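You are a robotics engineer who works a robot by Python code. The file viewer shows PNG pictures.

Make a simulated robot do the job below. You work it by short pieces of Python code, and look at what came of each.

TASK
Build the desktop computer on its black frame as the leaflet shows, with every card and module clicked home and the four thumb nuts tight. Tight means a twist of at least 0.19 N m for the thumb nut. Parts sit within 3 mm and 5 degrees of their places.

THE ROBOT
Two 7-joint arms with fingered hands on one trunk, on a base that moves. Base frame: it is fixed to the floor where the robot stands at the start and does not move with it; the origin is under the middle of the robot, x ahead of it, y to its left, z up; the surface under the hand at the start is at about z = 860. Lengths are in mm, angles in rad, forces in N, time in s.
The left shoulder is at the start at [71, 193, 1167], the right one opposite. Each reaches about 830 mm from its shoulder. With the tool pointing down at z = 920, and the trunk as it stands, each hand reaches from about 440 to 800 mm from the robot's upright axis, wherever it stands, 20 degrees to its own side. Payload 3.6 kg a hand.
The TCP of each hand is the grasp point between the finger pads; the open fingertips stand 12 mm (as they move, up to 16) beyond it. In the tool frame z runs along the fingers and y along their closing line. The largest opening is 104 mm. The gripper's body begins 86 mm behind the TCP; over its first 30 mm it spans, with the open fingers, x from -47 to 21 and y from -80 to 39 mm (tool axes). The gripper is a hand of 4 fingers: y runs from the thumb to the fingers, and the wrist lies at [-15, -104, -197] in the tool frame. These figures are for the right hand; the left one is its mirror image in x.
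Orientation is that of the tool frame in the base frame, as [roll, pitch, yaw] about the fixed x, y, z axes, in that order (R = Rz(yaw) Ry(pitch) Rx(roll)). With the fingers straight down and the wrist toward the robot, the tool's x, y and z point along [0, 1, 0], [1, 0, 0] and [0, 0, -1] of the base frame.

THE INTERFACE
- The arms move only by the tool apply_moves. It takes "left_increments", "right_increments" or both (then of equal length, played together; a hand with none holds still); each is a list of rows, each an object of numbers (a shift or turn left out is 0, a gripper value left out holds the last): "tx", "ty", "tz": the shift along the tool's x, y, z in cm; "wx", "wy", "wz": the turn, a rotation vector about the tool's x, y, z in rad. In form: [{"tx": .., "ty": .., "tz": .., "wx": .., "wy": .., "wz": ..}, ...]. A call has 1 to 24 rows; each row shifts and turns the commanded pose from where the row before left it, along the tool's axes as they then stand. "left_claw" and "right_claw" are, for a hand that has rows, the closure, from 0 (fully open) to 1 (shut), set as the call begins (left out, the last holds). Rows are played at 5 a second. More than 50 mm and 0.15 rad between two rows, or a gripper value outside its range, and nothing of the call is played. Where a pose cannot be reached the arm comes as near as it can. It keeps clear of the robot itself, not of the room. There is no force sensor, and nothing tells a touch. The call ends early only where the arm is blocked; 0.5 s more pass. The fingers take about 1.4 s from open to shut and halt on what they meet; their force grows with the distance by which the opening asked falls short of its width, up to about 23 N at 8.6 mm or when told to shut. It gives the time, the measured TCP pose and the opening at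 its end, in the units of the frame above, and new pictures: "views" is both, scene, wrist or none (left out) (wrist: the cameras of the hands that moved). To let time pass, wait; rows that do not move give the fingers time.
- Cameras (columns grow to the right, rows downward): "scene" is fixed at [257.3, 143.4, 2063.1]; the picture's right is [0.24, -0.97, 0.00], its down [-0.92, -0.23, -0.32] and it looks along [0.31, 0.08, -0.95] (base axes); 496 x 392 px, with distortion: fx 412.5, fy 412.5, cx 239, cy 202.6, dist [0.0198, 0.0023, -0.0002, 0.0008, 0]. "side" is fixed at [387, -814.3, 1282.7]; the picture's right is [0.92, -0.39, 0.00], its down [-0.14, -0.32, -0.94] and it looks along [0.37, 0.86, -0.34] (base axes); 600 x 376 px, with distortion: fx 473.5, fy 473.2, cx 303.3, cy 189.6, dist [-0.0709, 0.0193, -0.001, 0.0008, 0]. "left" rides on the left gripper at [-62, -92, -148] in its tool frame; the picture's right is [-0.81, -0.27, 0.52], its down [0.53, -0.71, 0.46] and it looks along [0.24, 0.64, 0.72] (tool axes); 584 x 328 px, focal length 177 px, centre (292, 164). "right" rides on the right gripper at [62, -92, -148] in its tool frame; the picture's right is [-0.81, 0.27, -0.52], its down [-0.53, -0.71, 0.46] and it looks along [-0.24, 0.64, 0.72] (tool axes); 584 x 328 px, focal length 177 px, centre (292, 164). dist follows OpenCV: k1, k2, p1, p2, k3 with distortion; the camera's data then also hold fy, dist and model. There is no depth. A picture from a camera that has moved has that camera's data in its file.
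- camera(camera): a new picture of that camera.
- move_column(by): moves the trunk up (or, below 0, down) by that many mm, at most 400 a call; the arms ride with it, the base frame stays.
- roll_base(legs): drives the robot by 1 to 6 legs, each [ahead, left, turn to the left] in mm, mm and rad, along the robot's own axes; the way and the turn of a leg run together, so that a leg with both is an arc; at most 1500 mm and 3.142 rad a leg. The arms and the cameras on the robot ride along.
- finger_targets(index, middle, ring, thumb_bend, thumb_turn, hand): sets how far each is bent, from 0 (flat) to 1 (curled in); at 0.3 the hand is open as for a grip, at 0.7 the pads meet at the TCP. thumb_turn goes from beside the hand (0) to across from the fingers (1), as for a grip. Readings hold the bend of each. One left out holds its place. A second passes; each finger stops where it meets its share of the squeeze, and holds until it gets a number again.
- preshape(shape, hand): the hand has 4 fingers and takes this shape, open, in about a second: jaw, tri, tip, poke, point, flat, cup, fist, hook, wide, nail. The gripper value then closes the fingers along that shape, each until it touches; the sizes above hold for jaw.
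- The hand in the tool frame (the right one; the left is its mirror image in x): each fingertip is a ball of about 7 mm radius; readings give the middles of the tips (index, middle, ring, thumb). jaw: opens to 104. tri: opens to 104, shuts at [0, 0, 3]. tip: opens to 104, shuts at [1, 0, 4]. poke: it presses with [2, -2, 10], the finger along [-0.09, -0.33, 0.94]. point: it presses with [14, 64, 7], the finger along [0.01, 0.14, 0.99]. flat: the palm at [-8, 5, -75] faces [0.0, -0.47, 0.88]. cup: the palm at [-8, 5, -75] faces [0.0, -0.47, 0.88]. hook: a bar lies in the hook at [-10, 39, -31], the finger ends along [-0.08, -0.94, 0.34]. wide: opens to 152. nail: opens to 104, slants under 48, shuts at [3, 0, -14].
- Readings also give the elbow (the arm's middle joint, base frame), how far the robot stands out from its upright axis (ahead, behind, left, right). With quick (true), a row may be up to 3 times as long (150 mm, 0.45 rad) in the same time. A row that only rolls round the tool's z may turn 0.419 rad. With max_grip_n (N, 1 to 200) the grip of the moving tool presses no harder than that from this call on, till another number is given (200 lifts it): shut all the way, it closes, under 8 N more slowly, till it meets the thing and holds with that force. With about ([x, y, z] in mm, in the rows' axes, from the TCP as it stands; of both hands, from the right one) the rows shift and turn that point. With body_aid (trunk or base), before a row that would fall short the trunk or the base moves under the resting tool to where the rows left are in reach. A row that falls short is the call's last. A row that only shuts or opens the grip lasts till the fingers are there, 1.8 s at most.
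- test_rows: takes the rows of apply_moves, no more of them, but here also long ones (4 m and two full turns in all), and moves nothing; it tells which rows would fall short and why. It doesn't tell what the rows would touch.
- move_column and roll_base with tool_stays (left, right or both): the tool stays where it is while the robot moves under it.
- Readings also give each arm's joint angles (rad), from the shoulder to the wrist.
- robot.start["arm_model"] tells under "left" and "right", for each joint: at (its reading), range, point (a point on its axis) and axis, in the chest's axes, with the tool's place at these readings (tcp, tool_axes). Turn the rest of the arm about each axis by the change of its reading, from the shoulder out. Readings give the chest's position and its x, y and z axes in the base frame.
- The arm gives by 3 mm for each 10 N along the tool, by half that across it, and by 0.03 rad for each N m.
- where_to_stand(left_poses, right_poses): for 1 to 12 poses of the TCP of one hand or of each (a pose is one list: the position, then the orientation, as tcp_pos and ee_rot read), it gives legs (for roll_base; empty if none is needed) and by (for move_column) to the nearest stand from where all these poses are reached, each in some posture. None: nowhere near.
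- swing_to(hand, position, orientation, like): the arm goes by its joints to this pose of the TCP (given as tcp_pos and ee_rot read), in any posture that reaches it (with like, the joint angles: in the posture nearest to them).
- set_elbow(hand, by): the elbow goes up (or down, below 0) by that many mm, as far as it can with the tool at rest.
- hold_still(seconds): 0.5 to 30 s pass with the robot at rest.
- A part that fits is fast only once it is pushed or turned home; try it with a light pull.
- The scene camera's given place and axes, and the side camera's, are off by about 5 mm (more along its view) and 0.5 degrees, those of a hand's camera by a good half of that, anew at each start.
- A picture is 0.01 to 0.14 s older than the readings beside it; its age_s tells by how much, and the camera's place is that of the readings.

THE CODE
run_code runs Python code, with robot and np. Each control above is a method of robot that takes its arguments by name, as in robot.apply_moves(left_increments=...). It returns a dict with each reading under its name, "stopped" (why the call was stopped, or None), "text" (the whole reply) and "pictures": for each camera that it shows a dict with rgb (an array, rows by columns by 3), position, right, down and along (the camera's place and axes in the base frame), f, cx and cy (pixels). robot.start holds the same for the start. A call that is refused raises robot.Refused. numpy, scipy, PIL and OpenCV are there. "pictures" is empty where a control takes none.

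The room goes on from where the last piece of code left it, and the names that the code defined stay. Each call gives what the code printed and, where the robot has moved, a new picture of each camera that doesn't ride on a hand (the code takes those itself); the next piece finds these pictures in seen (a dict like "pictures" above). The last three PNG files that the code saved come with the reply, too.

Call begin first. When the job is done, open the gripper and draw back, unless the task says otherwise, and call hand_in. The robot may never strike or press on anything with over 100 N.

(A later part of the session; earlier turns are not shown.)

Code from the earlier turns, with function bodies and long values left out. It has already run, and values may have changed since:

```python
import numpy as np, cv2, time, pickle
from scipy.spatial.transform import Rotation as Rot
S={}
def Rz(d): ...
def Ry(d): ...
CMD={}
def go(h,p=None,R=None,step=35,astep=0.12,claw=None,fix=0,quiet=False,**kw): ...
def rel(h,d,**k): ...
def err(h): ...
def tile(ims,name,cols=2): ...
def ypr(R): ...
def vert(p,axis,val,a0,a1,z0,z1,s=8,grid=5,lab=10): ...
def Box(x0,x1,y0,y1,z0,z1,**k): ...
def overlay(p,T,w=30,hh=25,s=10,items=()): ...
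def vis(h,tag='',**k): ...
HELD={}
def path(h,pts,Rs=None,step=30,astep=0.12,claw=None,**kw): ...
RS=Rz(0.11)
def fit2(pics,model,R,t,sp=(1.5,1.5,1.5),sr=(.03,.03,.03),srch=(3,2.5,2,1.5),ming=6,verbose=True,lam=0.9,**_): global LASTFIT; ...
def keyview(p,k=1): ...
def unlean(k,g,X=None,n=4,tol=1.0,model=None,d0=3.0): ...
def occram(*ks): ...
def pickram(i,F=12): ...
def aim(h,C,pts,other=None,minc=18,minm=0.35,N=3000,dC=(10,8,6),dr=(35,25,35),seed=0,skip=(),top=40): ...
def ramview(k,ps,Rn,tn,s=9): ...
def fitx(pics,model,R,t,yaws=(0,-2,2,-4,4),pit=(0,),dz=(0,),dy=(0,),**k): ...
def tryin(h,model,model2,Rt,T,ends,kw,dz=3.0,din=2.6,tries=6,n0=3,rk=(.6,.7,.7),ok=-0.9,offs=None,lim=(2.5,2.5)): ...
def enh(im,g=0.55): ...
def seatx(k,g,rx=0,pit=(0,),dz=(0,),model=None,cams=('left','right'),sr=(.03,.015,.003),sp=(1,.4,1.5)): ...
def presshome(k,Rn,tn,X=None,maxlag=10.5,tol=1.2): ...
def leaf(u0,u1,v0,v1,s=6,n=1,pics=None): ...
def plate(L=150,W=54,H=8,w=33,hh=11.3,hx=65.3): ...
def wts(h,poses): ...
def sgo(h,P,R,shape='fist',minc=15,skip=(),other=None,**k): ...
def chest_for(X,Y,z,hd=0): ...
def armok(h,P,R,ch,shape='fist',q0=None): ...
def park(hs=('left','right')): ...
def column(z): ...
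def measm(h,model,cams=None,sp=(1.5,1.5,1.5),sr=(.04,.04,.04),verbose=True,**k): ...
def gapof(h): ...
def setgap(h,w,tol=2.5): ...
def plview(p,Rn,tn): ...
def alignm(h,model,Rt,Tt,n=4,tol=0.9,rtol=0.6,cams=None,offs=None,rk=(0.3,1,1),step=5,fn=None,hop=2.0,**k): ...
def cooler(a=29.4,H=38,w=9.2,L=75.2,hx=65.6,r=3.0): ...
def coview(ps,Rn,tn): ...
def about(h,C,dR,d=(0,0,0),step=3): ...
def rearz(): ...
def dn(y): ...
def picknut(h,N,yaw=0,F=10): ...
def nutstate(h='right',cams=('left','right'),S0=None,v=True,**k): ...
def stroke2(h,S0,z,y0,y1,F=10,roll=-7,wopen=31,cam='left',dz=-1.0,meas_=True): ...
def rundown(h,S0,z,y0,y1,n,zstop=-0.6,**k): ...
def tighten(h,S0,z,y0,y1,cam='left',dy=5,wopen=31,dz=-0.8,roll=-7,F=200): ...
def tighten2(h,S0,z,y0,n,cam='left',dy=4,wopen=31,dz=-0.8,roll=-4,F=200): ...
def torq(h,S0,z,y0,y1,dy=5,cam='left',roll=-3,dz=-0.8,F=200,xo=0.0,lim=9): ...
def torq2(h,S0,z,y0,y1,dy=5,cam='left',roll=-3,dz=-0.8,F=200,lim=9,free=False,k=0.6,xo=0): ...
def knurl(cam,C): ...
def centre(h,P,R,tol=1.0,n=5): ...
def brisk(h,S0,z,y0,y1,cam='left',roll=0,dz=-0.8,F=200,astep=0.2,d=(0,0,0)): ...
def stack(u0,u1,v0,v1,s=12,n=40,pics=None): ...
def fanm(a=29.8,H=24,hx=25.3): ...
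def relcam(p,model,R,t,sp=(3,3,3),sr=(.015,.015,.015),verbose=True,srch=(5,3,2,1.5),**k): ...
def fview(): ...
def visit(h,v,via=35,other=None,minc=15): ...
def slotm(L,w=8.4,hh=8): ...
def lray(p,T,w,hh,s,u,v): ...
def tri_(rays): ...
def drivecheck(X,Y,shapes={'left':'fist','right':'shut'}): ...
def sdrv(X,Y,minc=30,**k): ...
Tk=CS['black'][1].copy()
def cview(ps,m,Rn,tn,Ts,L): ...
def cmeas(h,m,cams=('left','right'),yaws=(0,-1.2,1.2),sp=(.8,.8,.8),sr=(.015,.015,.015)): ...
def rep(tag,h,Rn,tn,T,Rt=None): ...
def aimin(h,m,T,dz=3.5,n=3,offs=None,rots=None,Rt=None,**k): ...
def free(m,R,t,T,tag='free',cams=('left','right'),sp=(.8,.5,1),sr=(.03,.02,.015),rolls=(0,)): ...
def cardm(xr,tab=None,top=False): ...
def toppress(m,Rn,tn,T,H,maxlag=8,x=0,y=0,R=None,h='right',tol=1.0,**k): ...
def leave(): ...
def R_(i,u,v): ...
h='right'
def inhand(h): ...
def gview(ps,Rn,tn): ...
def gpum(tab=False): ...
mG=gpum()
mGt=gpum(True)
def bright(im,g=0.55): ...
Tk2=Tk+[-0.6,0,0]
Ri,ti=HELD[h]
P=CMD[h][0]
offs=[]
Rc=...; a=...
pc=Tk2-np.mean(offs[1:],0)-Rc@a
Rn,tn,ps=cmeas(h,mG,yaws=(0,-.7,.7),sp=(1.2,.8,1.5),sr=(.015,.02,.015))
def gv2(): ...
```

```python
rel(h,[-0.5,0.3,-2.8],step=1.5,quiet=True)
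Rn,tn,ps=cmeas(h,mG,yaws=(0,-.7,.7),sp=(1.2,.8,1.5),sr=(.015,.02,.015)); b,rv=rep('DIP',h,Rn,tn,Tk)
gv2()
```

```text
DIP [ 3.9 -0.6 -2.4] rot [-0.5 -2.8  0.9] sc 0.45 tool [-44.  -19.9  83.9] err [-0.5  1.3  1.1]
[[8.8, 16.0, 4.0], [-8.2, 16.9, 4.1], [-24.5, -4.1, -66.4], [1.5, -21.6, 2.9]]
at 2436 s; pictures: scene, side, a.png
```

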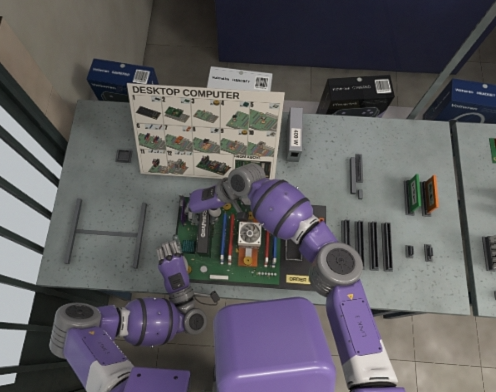

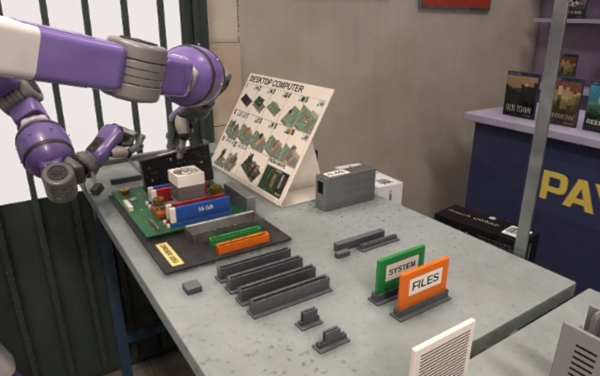

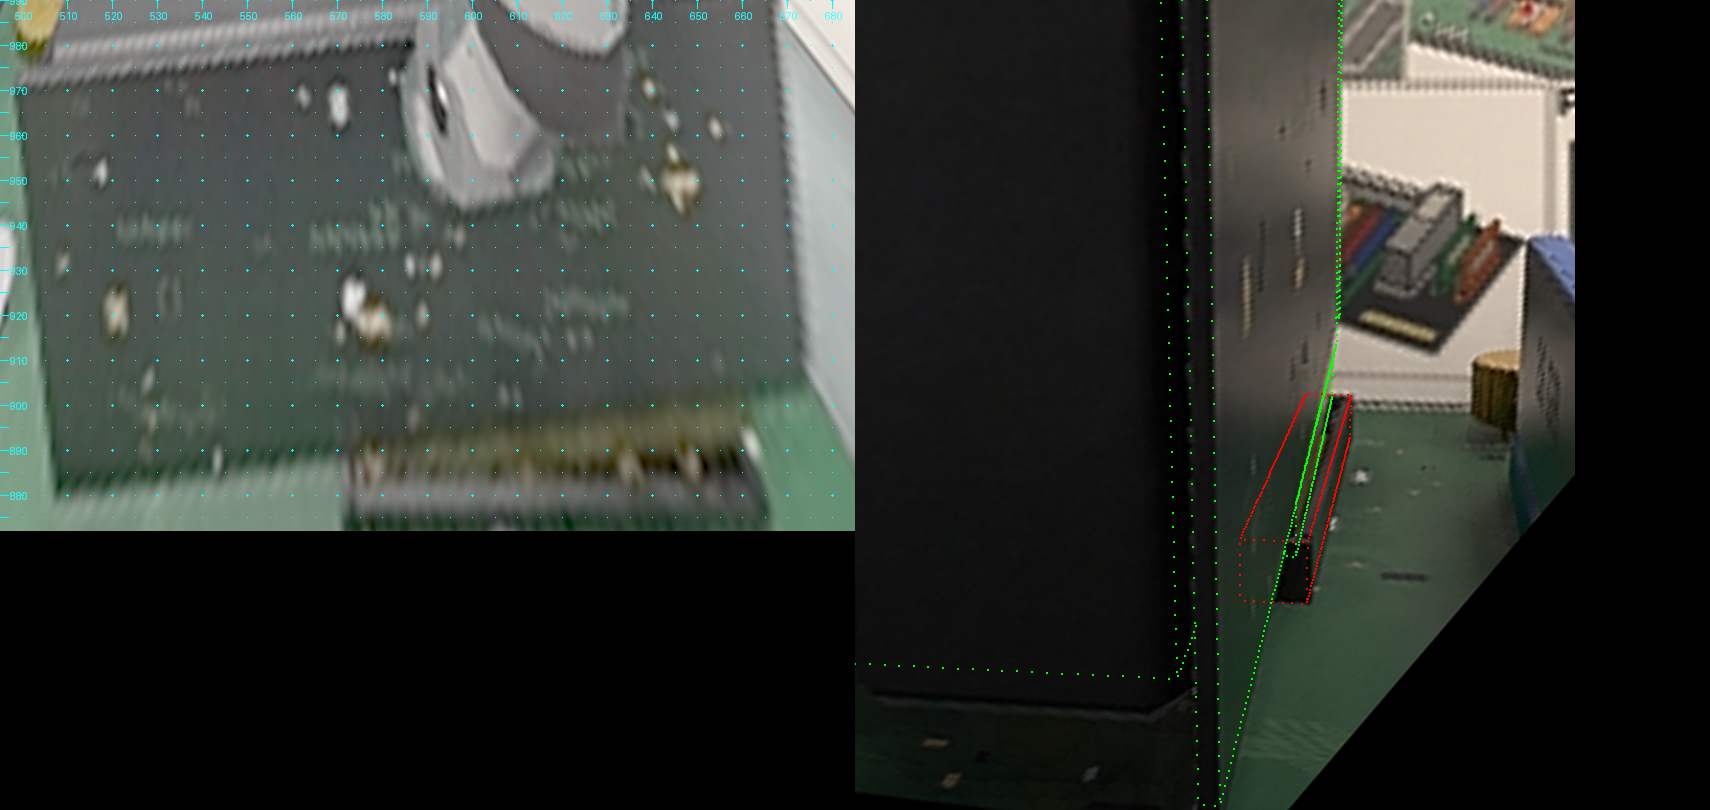

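```python
def gpum(tab=False):
    m=[Box(-115,55,-.85,.85,7.6,99.5),Box(-111,52,4,31.5,16.5,96.8),Box(55,56.5,-1.3,32.5,12.3,106)]
    if tab: m.append(Box(-42,42,-.8,.8,0,7.6))
    return m
mG=gpum(); mGt=gpum(True)
def gfit(ps,Rn,tn,pits=(0,-1.5,1.5,-3,3),dzs=(0,),ing=True,tag='g',m=None):
    L=[]; G=np.array([-22,0,88.])
    for pp in pits:
        for dz in dzs:
            R=Ry(pp)@Rn; t=tn+Rn@G-R@G+[0,0,dz]
            if ing:
                rv=Rot.from_matrix(R@RS.T).as_rotvec(); rv[2]=0; R=Rot.from_rotvec(rv).as_matrix()@RS; t[1]=Tk[1]
            R2,t2=fit2(list(ps.values()),m or mG,R,t,sp=(1.2,.4 if ing else 1,1.2),sr=(.015,.015,.004 if ing else .012),verbose=False); L.append((LASTSC,R2,t2))
    L.sort(key=lambda a:-a[0]); sc,Rn,tn=L[0]; rv=Rot.from_matrix(Rn@RS.T).as_rotvec(degrees=True)
    print(tag,(tn-Tk).round(1),'rot',rv.round(1),'front',(tn+Rn@[-42,0,0]-Tk+[42,0,0]).round(1),'rear',(tn+Rn@[42,0,0]-Tk-[42,0,0]).round(1),'sc',[round(a[0],2) for a in L[:3]],'err',err('right')[:3].round(1))
    return Rn,tn
def gm(tag,**k):
    ps={c:vis(c) for c in('left','right')}; P,R=ps[h]['tool']; Ri,ti=HELD[h]; Rn,tn=gfit(ps,R@Ri,P+R@ti,tag=tag,**k); HELD[h]=(R.T@Rn,R.T@(tn-P)); return Rn,tn,ps
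def gv2():
    it=[(mGt,Rn,tn)]
    tile([bright(overlay(ps['right'],Tk+[-30,0,30],105,75,4.2,it),.7),bright(overlay(ps['left'],Tk+[-90,12,35],45,62,5,it),.6)],'a.png',2); print(S[h+'_fingertips'])
Rn,tn,ps=gm('now',pits=(0,-1.5,-3),dzs=(0,-1.5)); gv2()
```

```text
now [ 6.5 -0.1 -1.9] rot [ 0.1 -5.2  0.9] front [ 6.7 -0.8 -5.7] rear [6.3 0.6 2. ] sc [np.float64(0.61), np.float64(0.59), np.float64(0.59)] err [-0.5  1.3  1.1]
[[8.8, 16.0, 4.0], [-8.2, 16.9, 4.1], [-24.5, -4.1, -66.4], [1.5, -21.6, 2.9]]
at 2436 s; pictures: a.png
```

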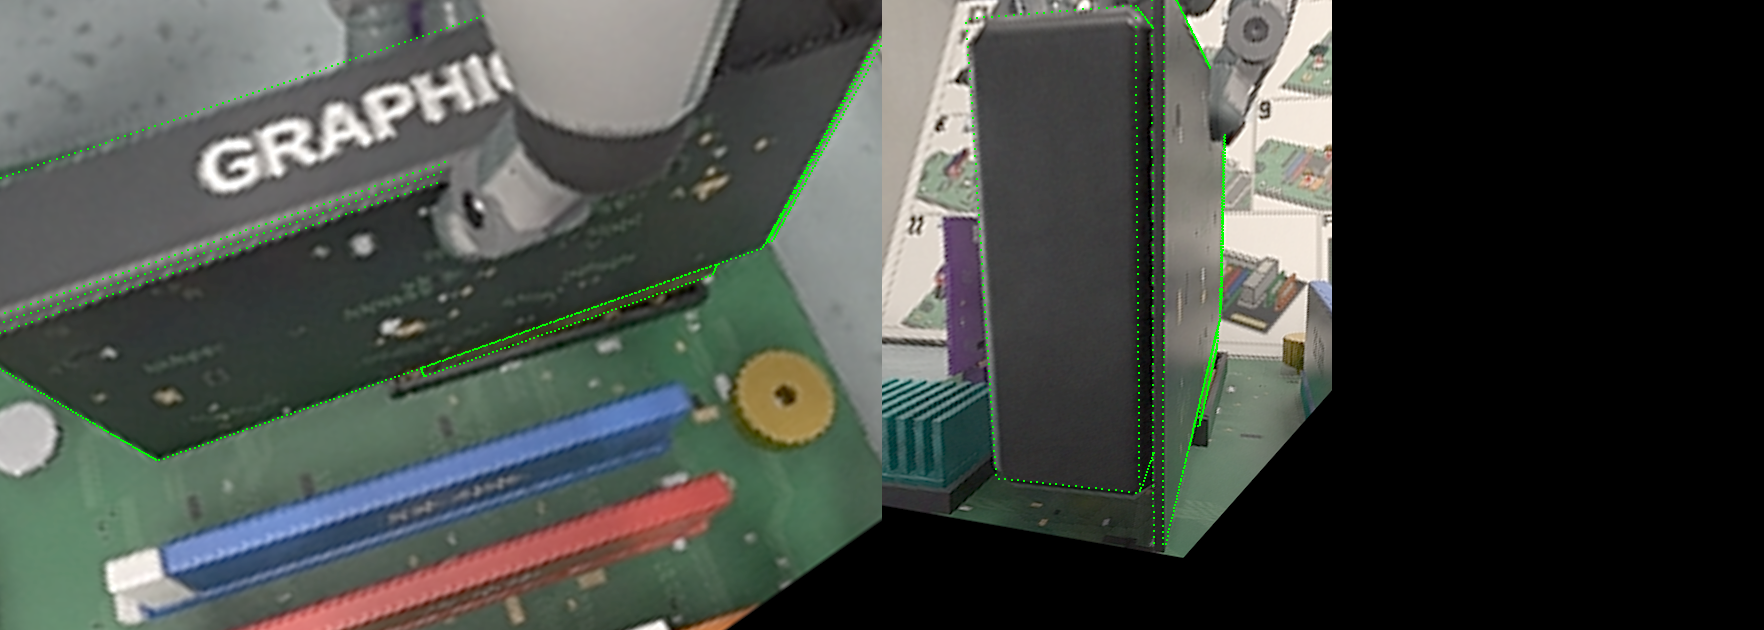

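```python
P0,R0_=CMD[h]
path(h,[P0+[0,0,2.8],P0+[-4.5,0,2.8],P0+[-4.8,0,2.6]],[R0_,R0_,Ry(2)@R0_],step=2.5)
Rn,tn,ps=gm('slid',pits=(0,-1.5,1.5,-3),dzs=(0,)); gv2(); print(inhand(h))
```

```text
slid [2.4 0.1 0.9] rot [-0.3 -5.7  0.5] front [ 2.6 -0.4 -3.3] rear [2.2 0.5 5.1] sc [np.float64(0.6), np.float64(0.6), np.float64(0.59)] err [0.2 1.8 0.9]
[[8.8, 16.0, 4.0], [-9.0, 17.0, 3.5], [-24.5, -4.1, -66.4], [1.5, -21.6, 2.9]]
(array([-50. , -19.5,  79.7]), array([ -2.5, -19. ,   0.9]))
at 2437 s; pictures: scene, side, a.png
```

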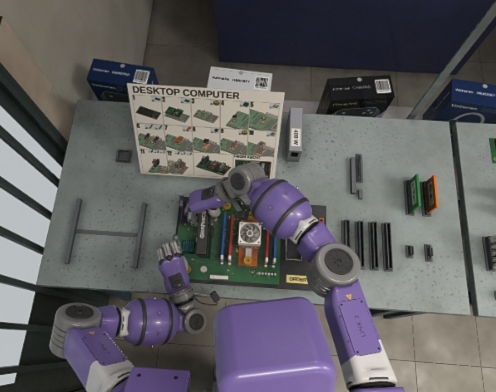

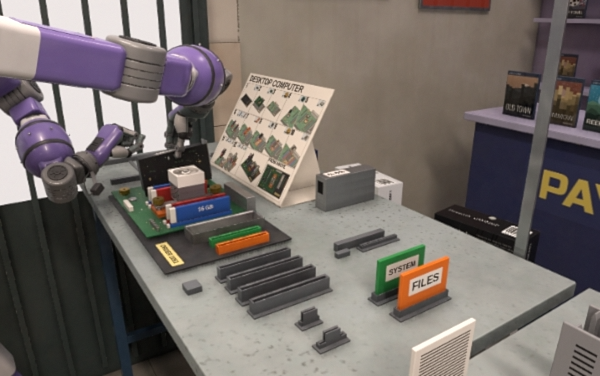

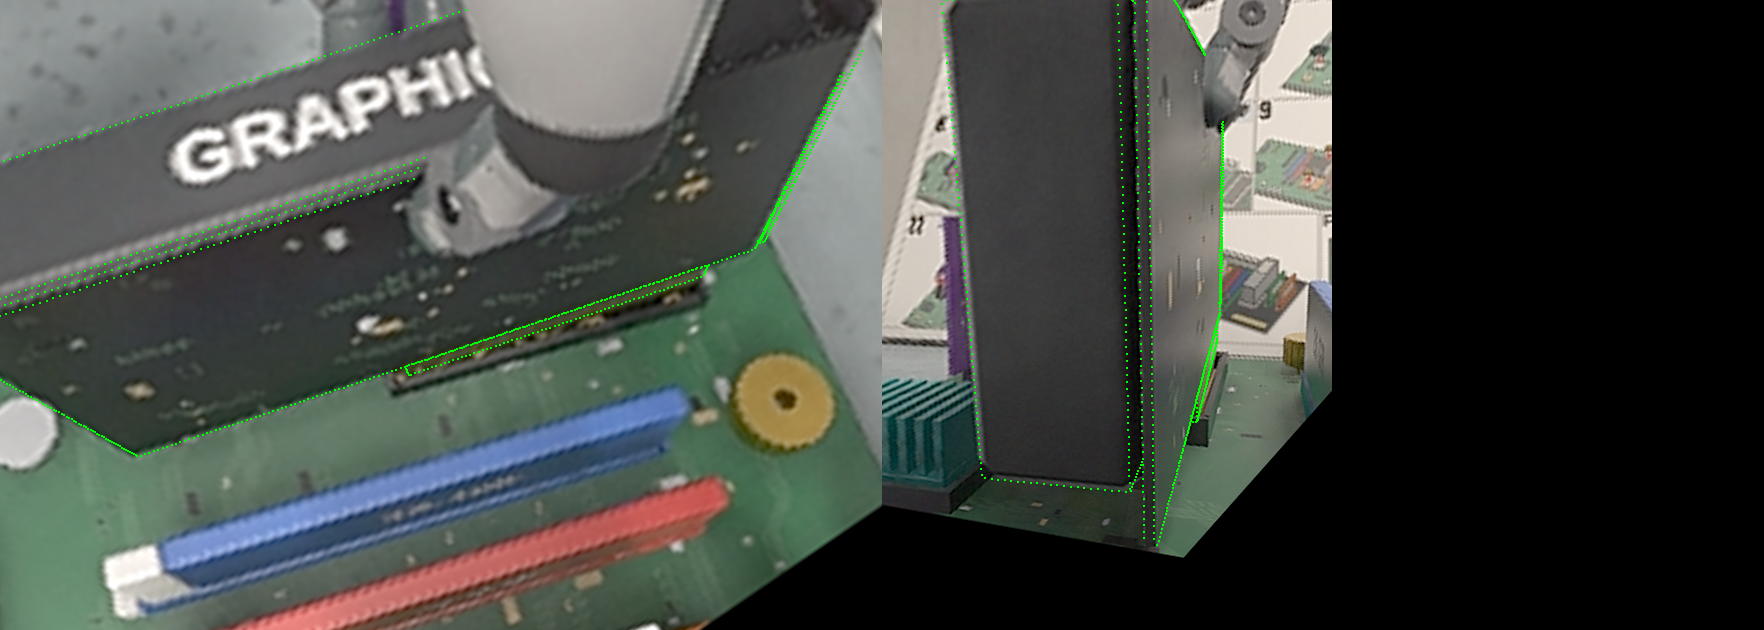

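```python
P0,R0_=CMD[h]
go(h,P0+[-3,0,0],step=1.5,quiet=True); Rn,tn,ps=gm('fwd',pits=(0,-1.5,1.5))
a1=bright(vert(ps['right'],'y',197.05,555,685,872,920,s=6))
go(h,P0+[-3,0,-3.5],step=1.5,quiet=True); Rn,tn,ps=gm('down',pits=(0,-1.5,1.5),dzs=(0,1.5))
a2=bright(vert(ps['right'],'y',197.05,555,685,872,920,s=6))
tile([a1,a2],'b.png',1); gv2()
```

```text
fwd [ 0.4 -0.4  0.6] rot [ 0.2 -6.6  0.3] front [ 0.6 -0.7 -4.2] rear [ 0.1 -0.1  5.4] sc [np.float64(0.6), np.float64(0.6), np.float64(0.59)] err [-0.3  0.3  0. ]
down [ 0.6 -0.1 -2.9] rot [-0.5 -6.7  0.9] front [ 0.9 -0.8 -7.8] rear [0.3 0.6 2. ] sc [np.float64(0.59), np.float64(0.59), np.float64(0.58)] err [-0.5  1.   0.3]
[[7.3, 16.4, 4.0], [-9.0, 17.0, 3.5], [-24.5, -4.1, -66.4], [0.0, -20.7, 2.5]]
at 2439 s; pictures: scene, side, b.png, a.png
```

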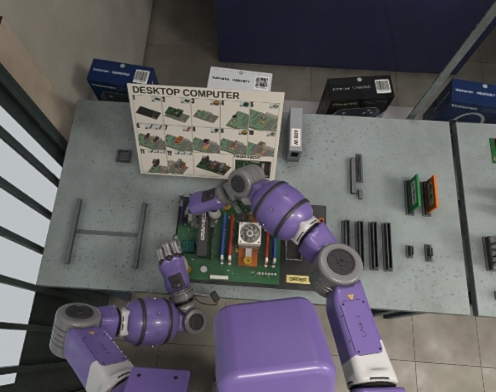

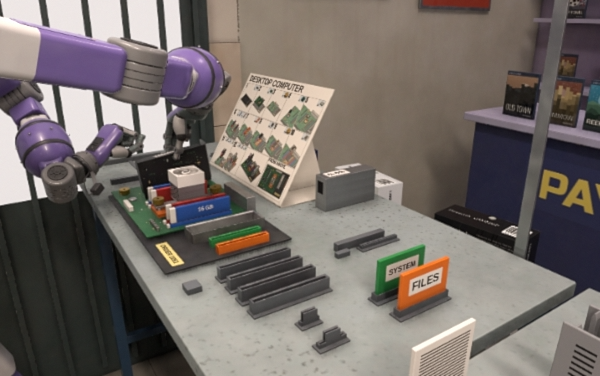

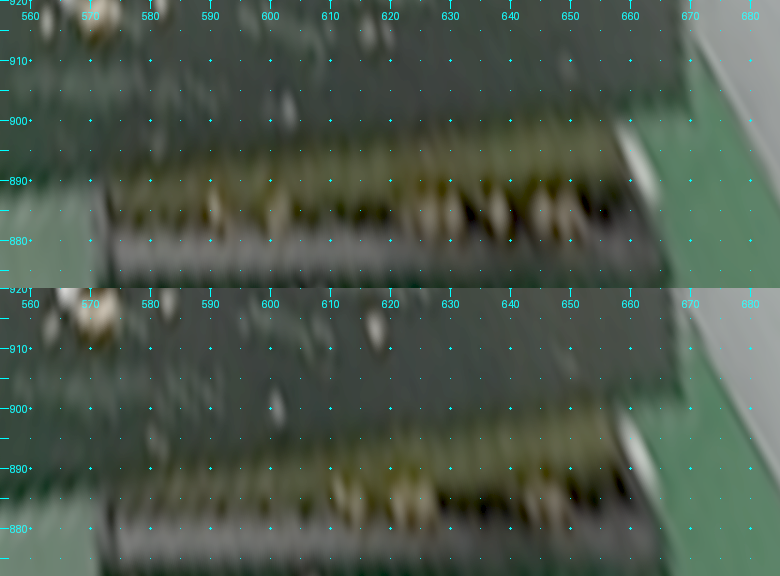

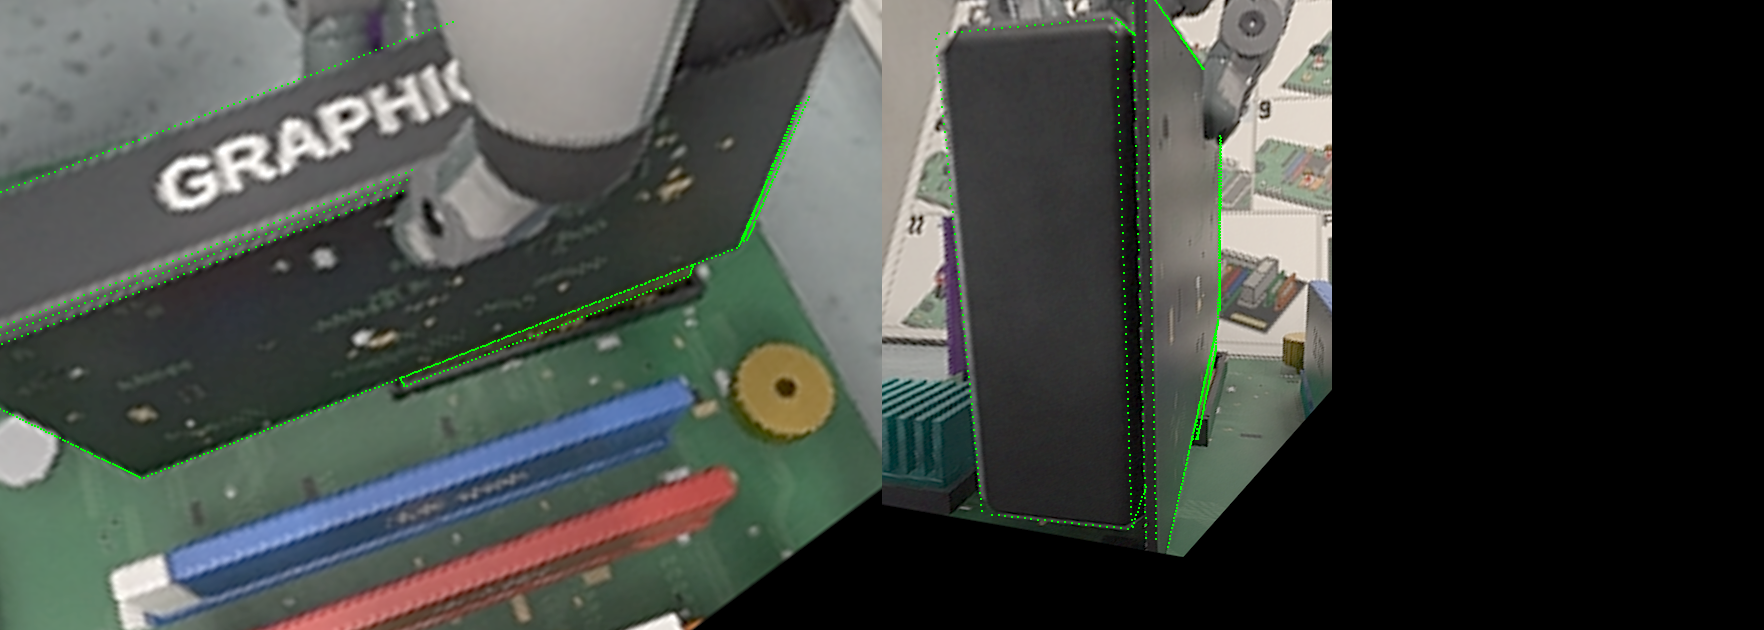

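```python
for i in range(3):
    P0,R0_=CMD[h]; C=tn+Rn@[-42,0,0]; dR=Rz(-0.5 if i==0 else 0)
    go(h,C+dR@(P0-C)+[3.3,0,-0.9],dR@R0_,step=1.7,quiet=True)
    Ri,ti=HELD[h]; G=-Ri.T@ti; Ri2=CMD[h][1].T@Ry(1.8)@CMD[h][1]@Ri; HELD[h]=(Ri2,-Ri2@G)
    Rn,tn,ps=gm('swing',pits=(0,-1.5,1.5),dzs=(0,))
    if tn[0]-Tk[0]>2.2: break
a2=bright(vert(ps['right'],'y',197.05,555,685,872,920,s=6))
tile([a2],'b.png',1); gv2()
```

```text
swing [ 1.5 -0.3 -4.1] rot [-0.4 -5.2  0.4] front [ 1.7 -0.7 -7.9] rear [ 1.3  0.1 -0.4] sc [np.float64(0.63), np.float64(0.6), np.float64(0.6)] err [0.2 1.8 1.2]
swing [ 1.5 -0.4 -4.7] rot [-0.1 -3.9  0.2] front [ 1.5 -0.7 -7.5] rear [ 1.4 -0.2 -1.8] sc [np.float64(0.62), np.float64(0.57), np.float64(0.57)] err [-0.2  0.7  2.4]
swing [ 1.4 -0.5 -6.3] rot [-0.3 -1.7  0.1] front [ 1.4 -0.7 -7.5] rear [ 1.4 -0.3 -5. ] sc [np.float64(0.63), np.float64(0.59), np.float64(0.58)] err [-0.8  2.5  2.2]
[[8.5, 16.2, 4.5], [-9.3, 16.3, 4.1], [-24.5, -4.1, -66.4], [0.0, -20.7, 2.5]]
at 2442 s; pictures: scene, side, b.png, a.png
```

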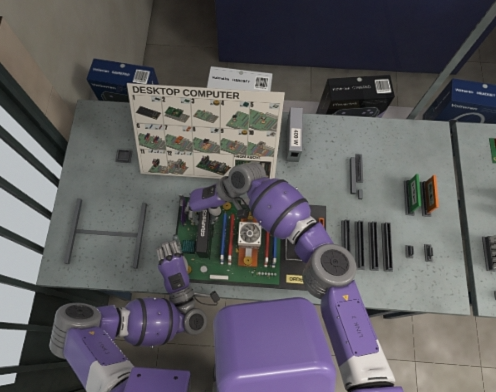

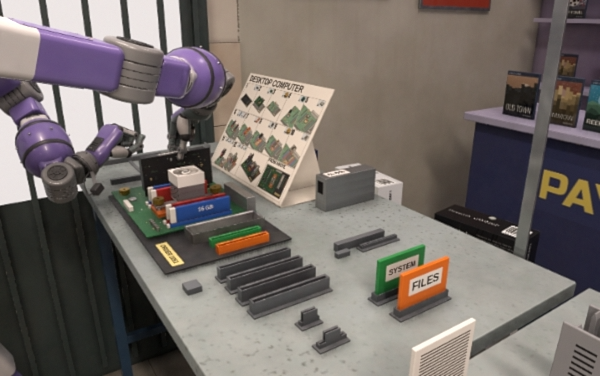

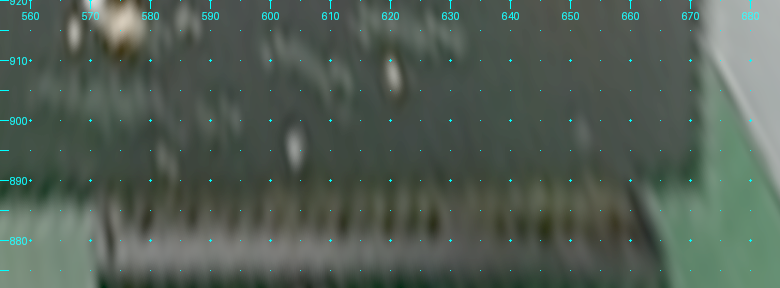

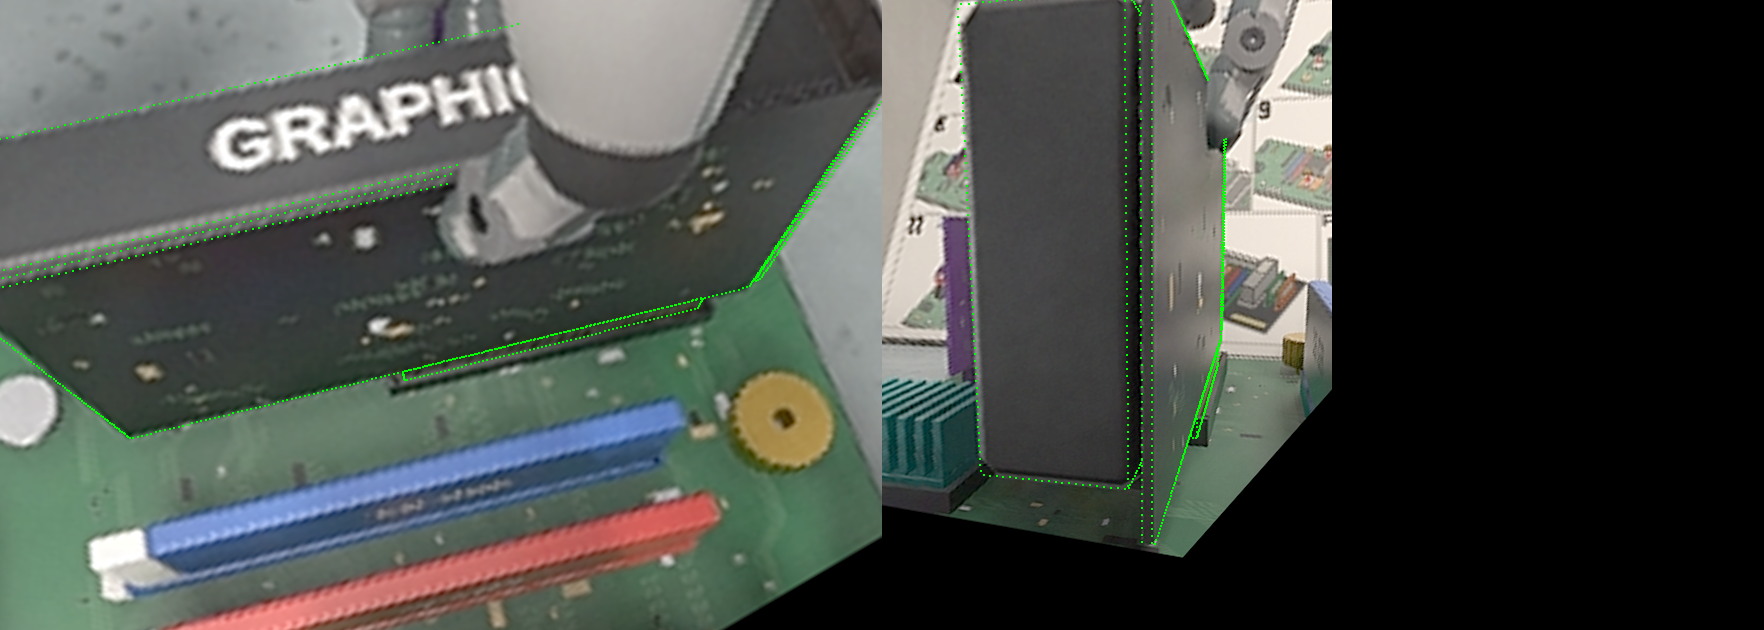

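```python
rel(h,[2.8,0,-1.0],step=1.5,quiet=True)
Ri,ti=HELD[h]; G=-Ri.T@ti; Ri2=CMD[h][1].T@Ry(1.5)@CMD[h][1]@Ri; HELD[h]=(Ri2,-Ri2@G)
Rn,tn,ps=gm('swing',pits=(0,-1,1),dzs=(0,))
a2=bright(vert(ps['right'],'y',197.05,495,685,872,920,s=6))
tile([a2],'b.png',1); gv2()
```

```text
swing [ 1.3 -0.3 -7.4] rot [-0.4 -0.8  0.1] front [ 1.3 -0.4 -7.9] rear [ 1.3 -0.2 -6.8] sc [np.float64(0.61), np.float64(0.6), np.float64(0.6)] err [-1.9  2.   2.9]
[[8.5, 16.2, 4.5], [-9.3, 16.3, 4.1], [-24.5, -4.1, -66.4], [1.5, -21.0, 3.5]]
at 2442 s; pictures: scene, side, b.png, a.png
```

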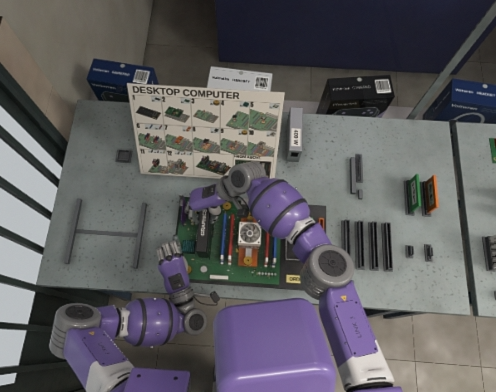

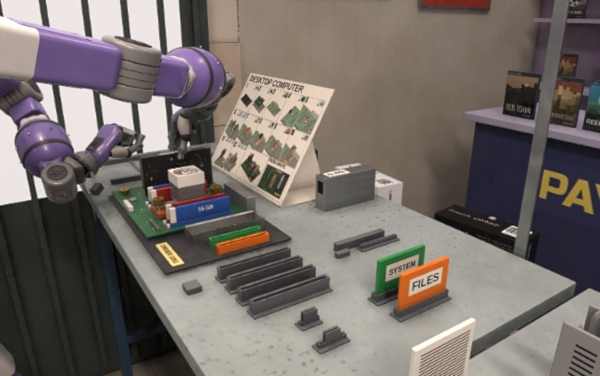

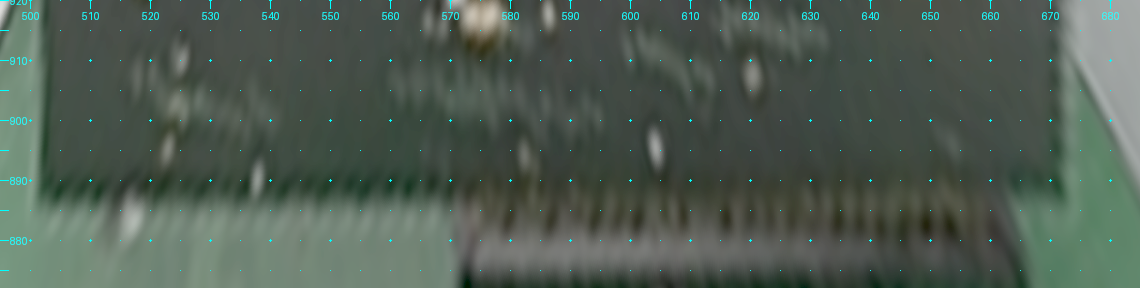

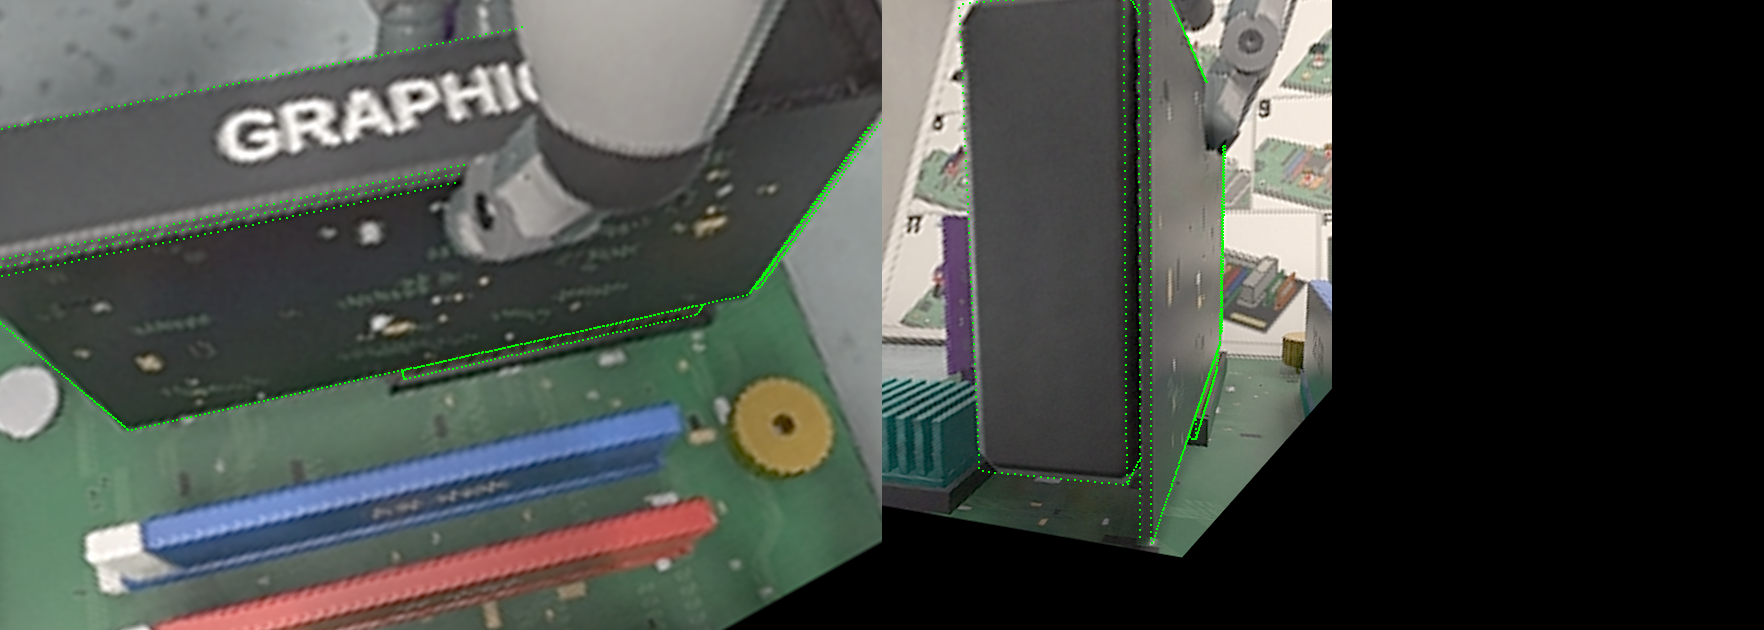

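```python
rel(h,[-1.5,0,2.5],step=1.5,quiet=True); Rn,tn,ps=gm('relax',pits=(0,-1,1))
for i in range(2):
    rel(h,[0,0,1.4],step=1.5,quiet=True); Rn,tn,ps=gm('pull',pits=(0,-1,1),dzs=(0,-1.4))
    if tn[2]-Tk[2]>-6: break
a2=bright(vert(ps['right'],'y',197.05,495,685,872,920,s=6))
tile([a2],'b.png',1); gv2()
```

```text
relax [ 1.4 -0.3 -7. ] rot [ 0.1 -1.  -0. ] front [ 1.4 -0.3 -7.7] rear [ 1.4 -0.2 -6.3] sc [np.float64(0.61), np.float64(0.6), np.float64(0.59)] err [-1.1  1.3  1. ]
pull [ 1.4 -0.3 -6.8] rot [ 0.  -0.4  0.1] front [ 1.4 -0.5 -7.1] rear [ 1.3 -0.2 -6.6] sc [np.float64(0.63), np.float64(0.59), np.float64(0.59)] err [-0.8  1.6 -0.9]
pull [ 1.4 -0.3 -5. ] rot [-0.3 -0.3  0.1] front [ 1.4 -0.5 -5.2] rear [ 1.4 -0.1 -4.8] sc [np.float64(0.62), np.float64(0.59), np.float64(0.59)] err [ 0.5  1.7 -0.9]
[[8.5, 16.2, 4.5], [-9.3, 16.3, 4.1], [-24.5, -4.1, -66.4], [0.0, -21.2, 2.9]]
at 2444 s; pictures: scene, side, b.png, a.png
```

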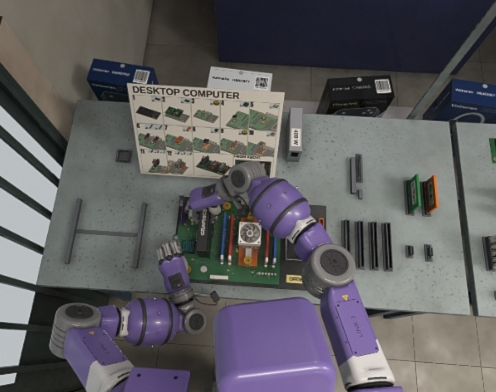

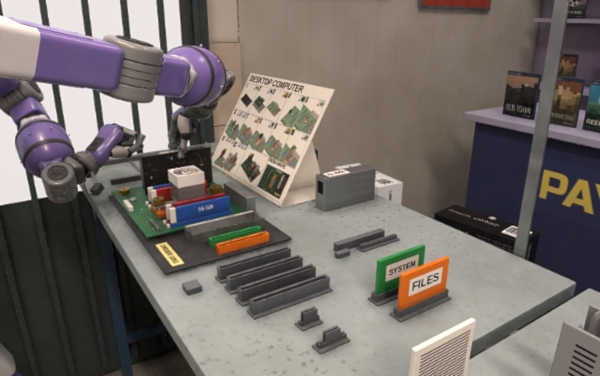

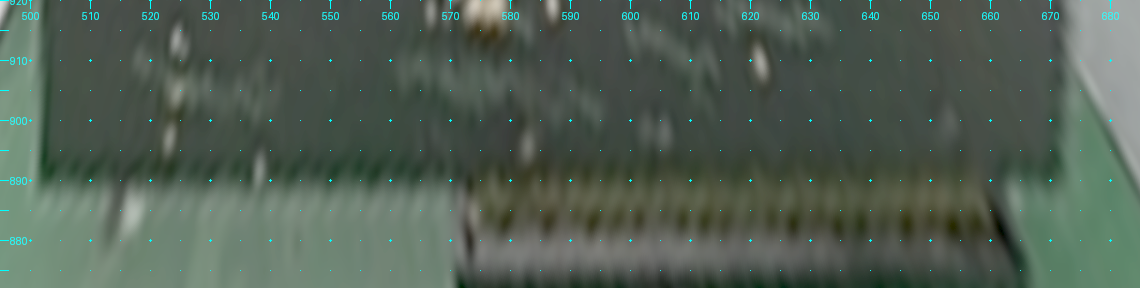

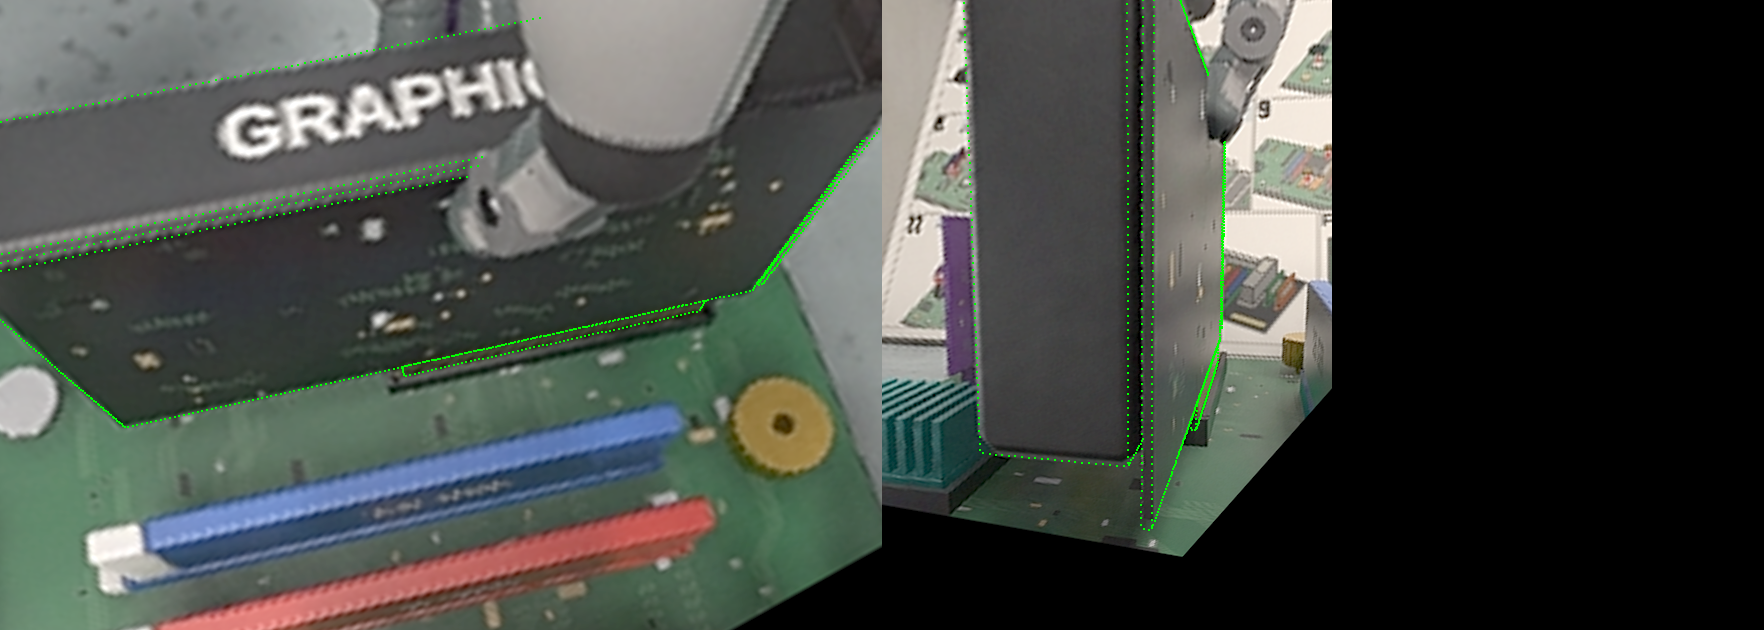

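```python
for i in range(5):
    rel(h,[0,0,-1.8],step=1.5,quiet=True); Rn,tn,ps=gm('push',pits=(0,-1,1),dzs=(0,1.5))
    if err(h)[2]>5.5 or abs(Rot.from_matrix(Rn@RS.T).as_rotvec(degrees=True)).max()>2.5: break
a2=bright(vert(ps['right'],'y',197.05,495,685,872,920,s=6))
tile([a2],'b.png',1); gv2()
```

```text
push [ 1.  -0.6 -6.4] rot [-0.7 -0.   0.1] front [ 1.  -0.8 -6.4] rear [ 1.  -0.4 -6.4] sc [np.float64(0.62), np.float64(0.6), np.float64(0.6)] err [-1.6  2.8 -1. ]
push [ 1.4 -0.5 -6.2] rot [-0.8 -0.2  0.1] front [ 1.4 -0.7 -6.4] rear [ 1.4 -0.4 -6.1] sc [np.float64(0.62), np.float64(0.6), np.float64(0.6)] err [-1.3  2.7  1.3]
push [ 1.5 -0.5 -7.1] rot [-1.1 -0.3  0.1] front [ 1.5 -0.6 -7.4] rear [ 1.5 -0.3 -6.9] sc [np.float64(0.62), np.float64(0.61), np.float64(0.61)] err [-1.2  2.3  2. ]
push [ 1.6 -0.3 -6.4] rot [-1.1 -0.7  0.1] front [ 1.6 -0.5 -6.9] rear [ 1.6 -0.2 -5.9] sc [np.float64(0.62), np.float64(0.6), np.float64(0.6)] err [-1.2  2.5  3.6]
push [ 0.7 -0.2 -6.8] rot [-0.1 -0.3  0.1] front [ 0.7 -0.4 -7. ] rear [ 0.7 -0.1 -6.7] sc [np.float64(0.61), np.float64(0.61), np.float64(0.61)] err [-0.7  1.3  5.4]
[[9.0, 14.6, 4.2], [-9.3, 16.3, 4.1], [-24.5, -4.1, -66.4], [0.8, -21.4, 3.3]]
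at 2447 s; pictures: scene, side, b.png, a.png
```

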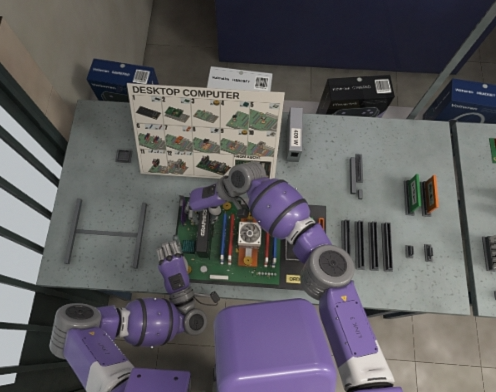

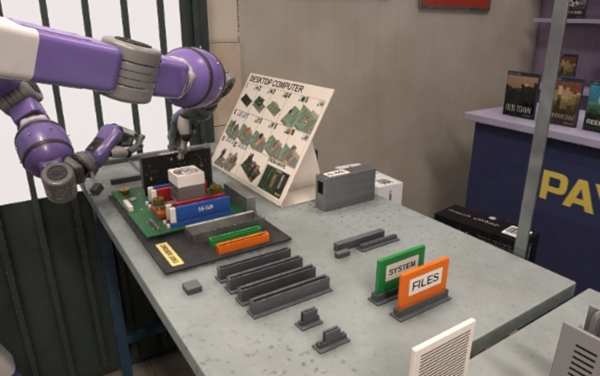

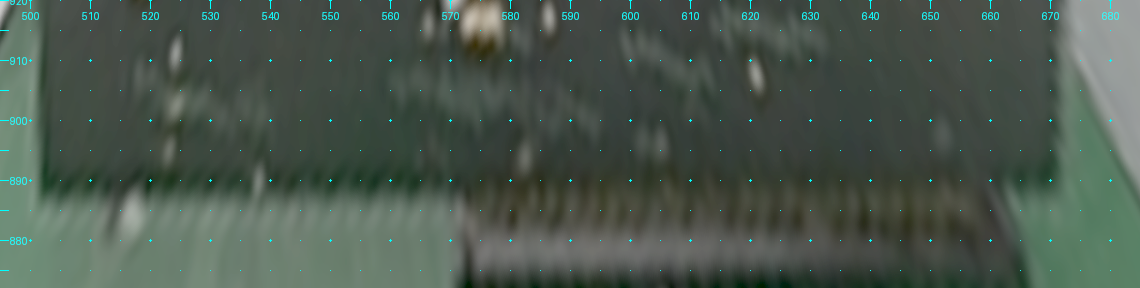

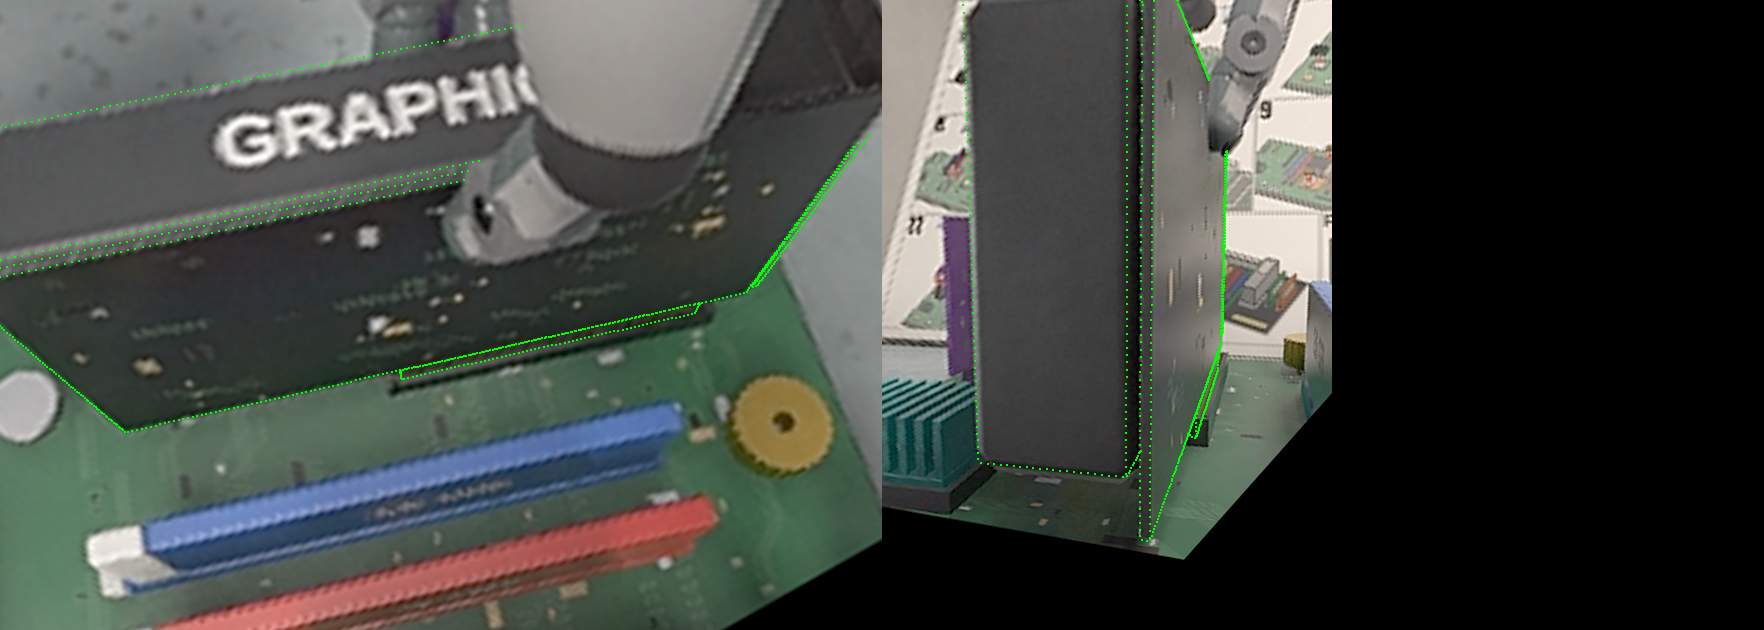

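```python
rel(h,[0,0,5.5],step=2,quiet=True); Rn,tn,ps=gm('relax',pits=(0,-1,1),dzs=(0,-1))
for i in range(3):
    rel(h,[0,0,1.3],step=1.5,quiet=True); Rn,tn,ps=gm('pull',pits=(0,-1,1),dzs=(0,-1.4))
    if tn[2]-Tk[2]>-5.6 or err(h)[2]<-2.8: break
a2=bright(vert(ps['right'],'y',197.05,495,685,872,920,s=6))
tile([a2],'b.png',1); gv2()
```

```text
relax [ 0.1 -0.3 -7. ] rot [-0.1  0.3  0.1] front [ 0.1 -0.5 -6.8] rear [ 0.1 -0.2 -7.2] sc [np.float64(0.6), np.float64(0.59), np.float64(0.58)] err [-0.1  2.9  1.2]
pull [ 0.8 -0.3 -6.6] rot [-0.1 -0.3  0.1] front [ 0.8 -0.5 -6.8] rear [ 0.8 -0.2 -6.4] sc [np.float64(0.59), np.float64(0.59), np.float64(0.58)] err [ 0.   3.  -0.1]
pull [ 1.  -0.3 -6.5] rot [-0.1 -0.7  0. ] front [ 1.  -0.4 -7. ] rear [ 1.  -0.2 -6. ] sc [np.float64(0.61), np.float64(0.59), np.float64(0.58)] err [-0.1  2.9 -1.2]
pull [ 0.6 -0.2 -6.7] rot [-0.1 -0.1  0.1] front [ 0.6 -0.3 -6.8] rear [ 0.6 -0.1 -6.7] sc [np.float64(0.61), np.float64(0.61), np.float64(0.59)] err [-0.1  2.9 -2.3]
[[9.0, 14.6, 4.2], [-7.9, 16.2, 3.9], [-24.5, -4.1, -66.4], [0.8, -21.4, 3.3]]
at 2449 s; pictures: scene, side, b.png, a.png
```

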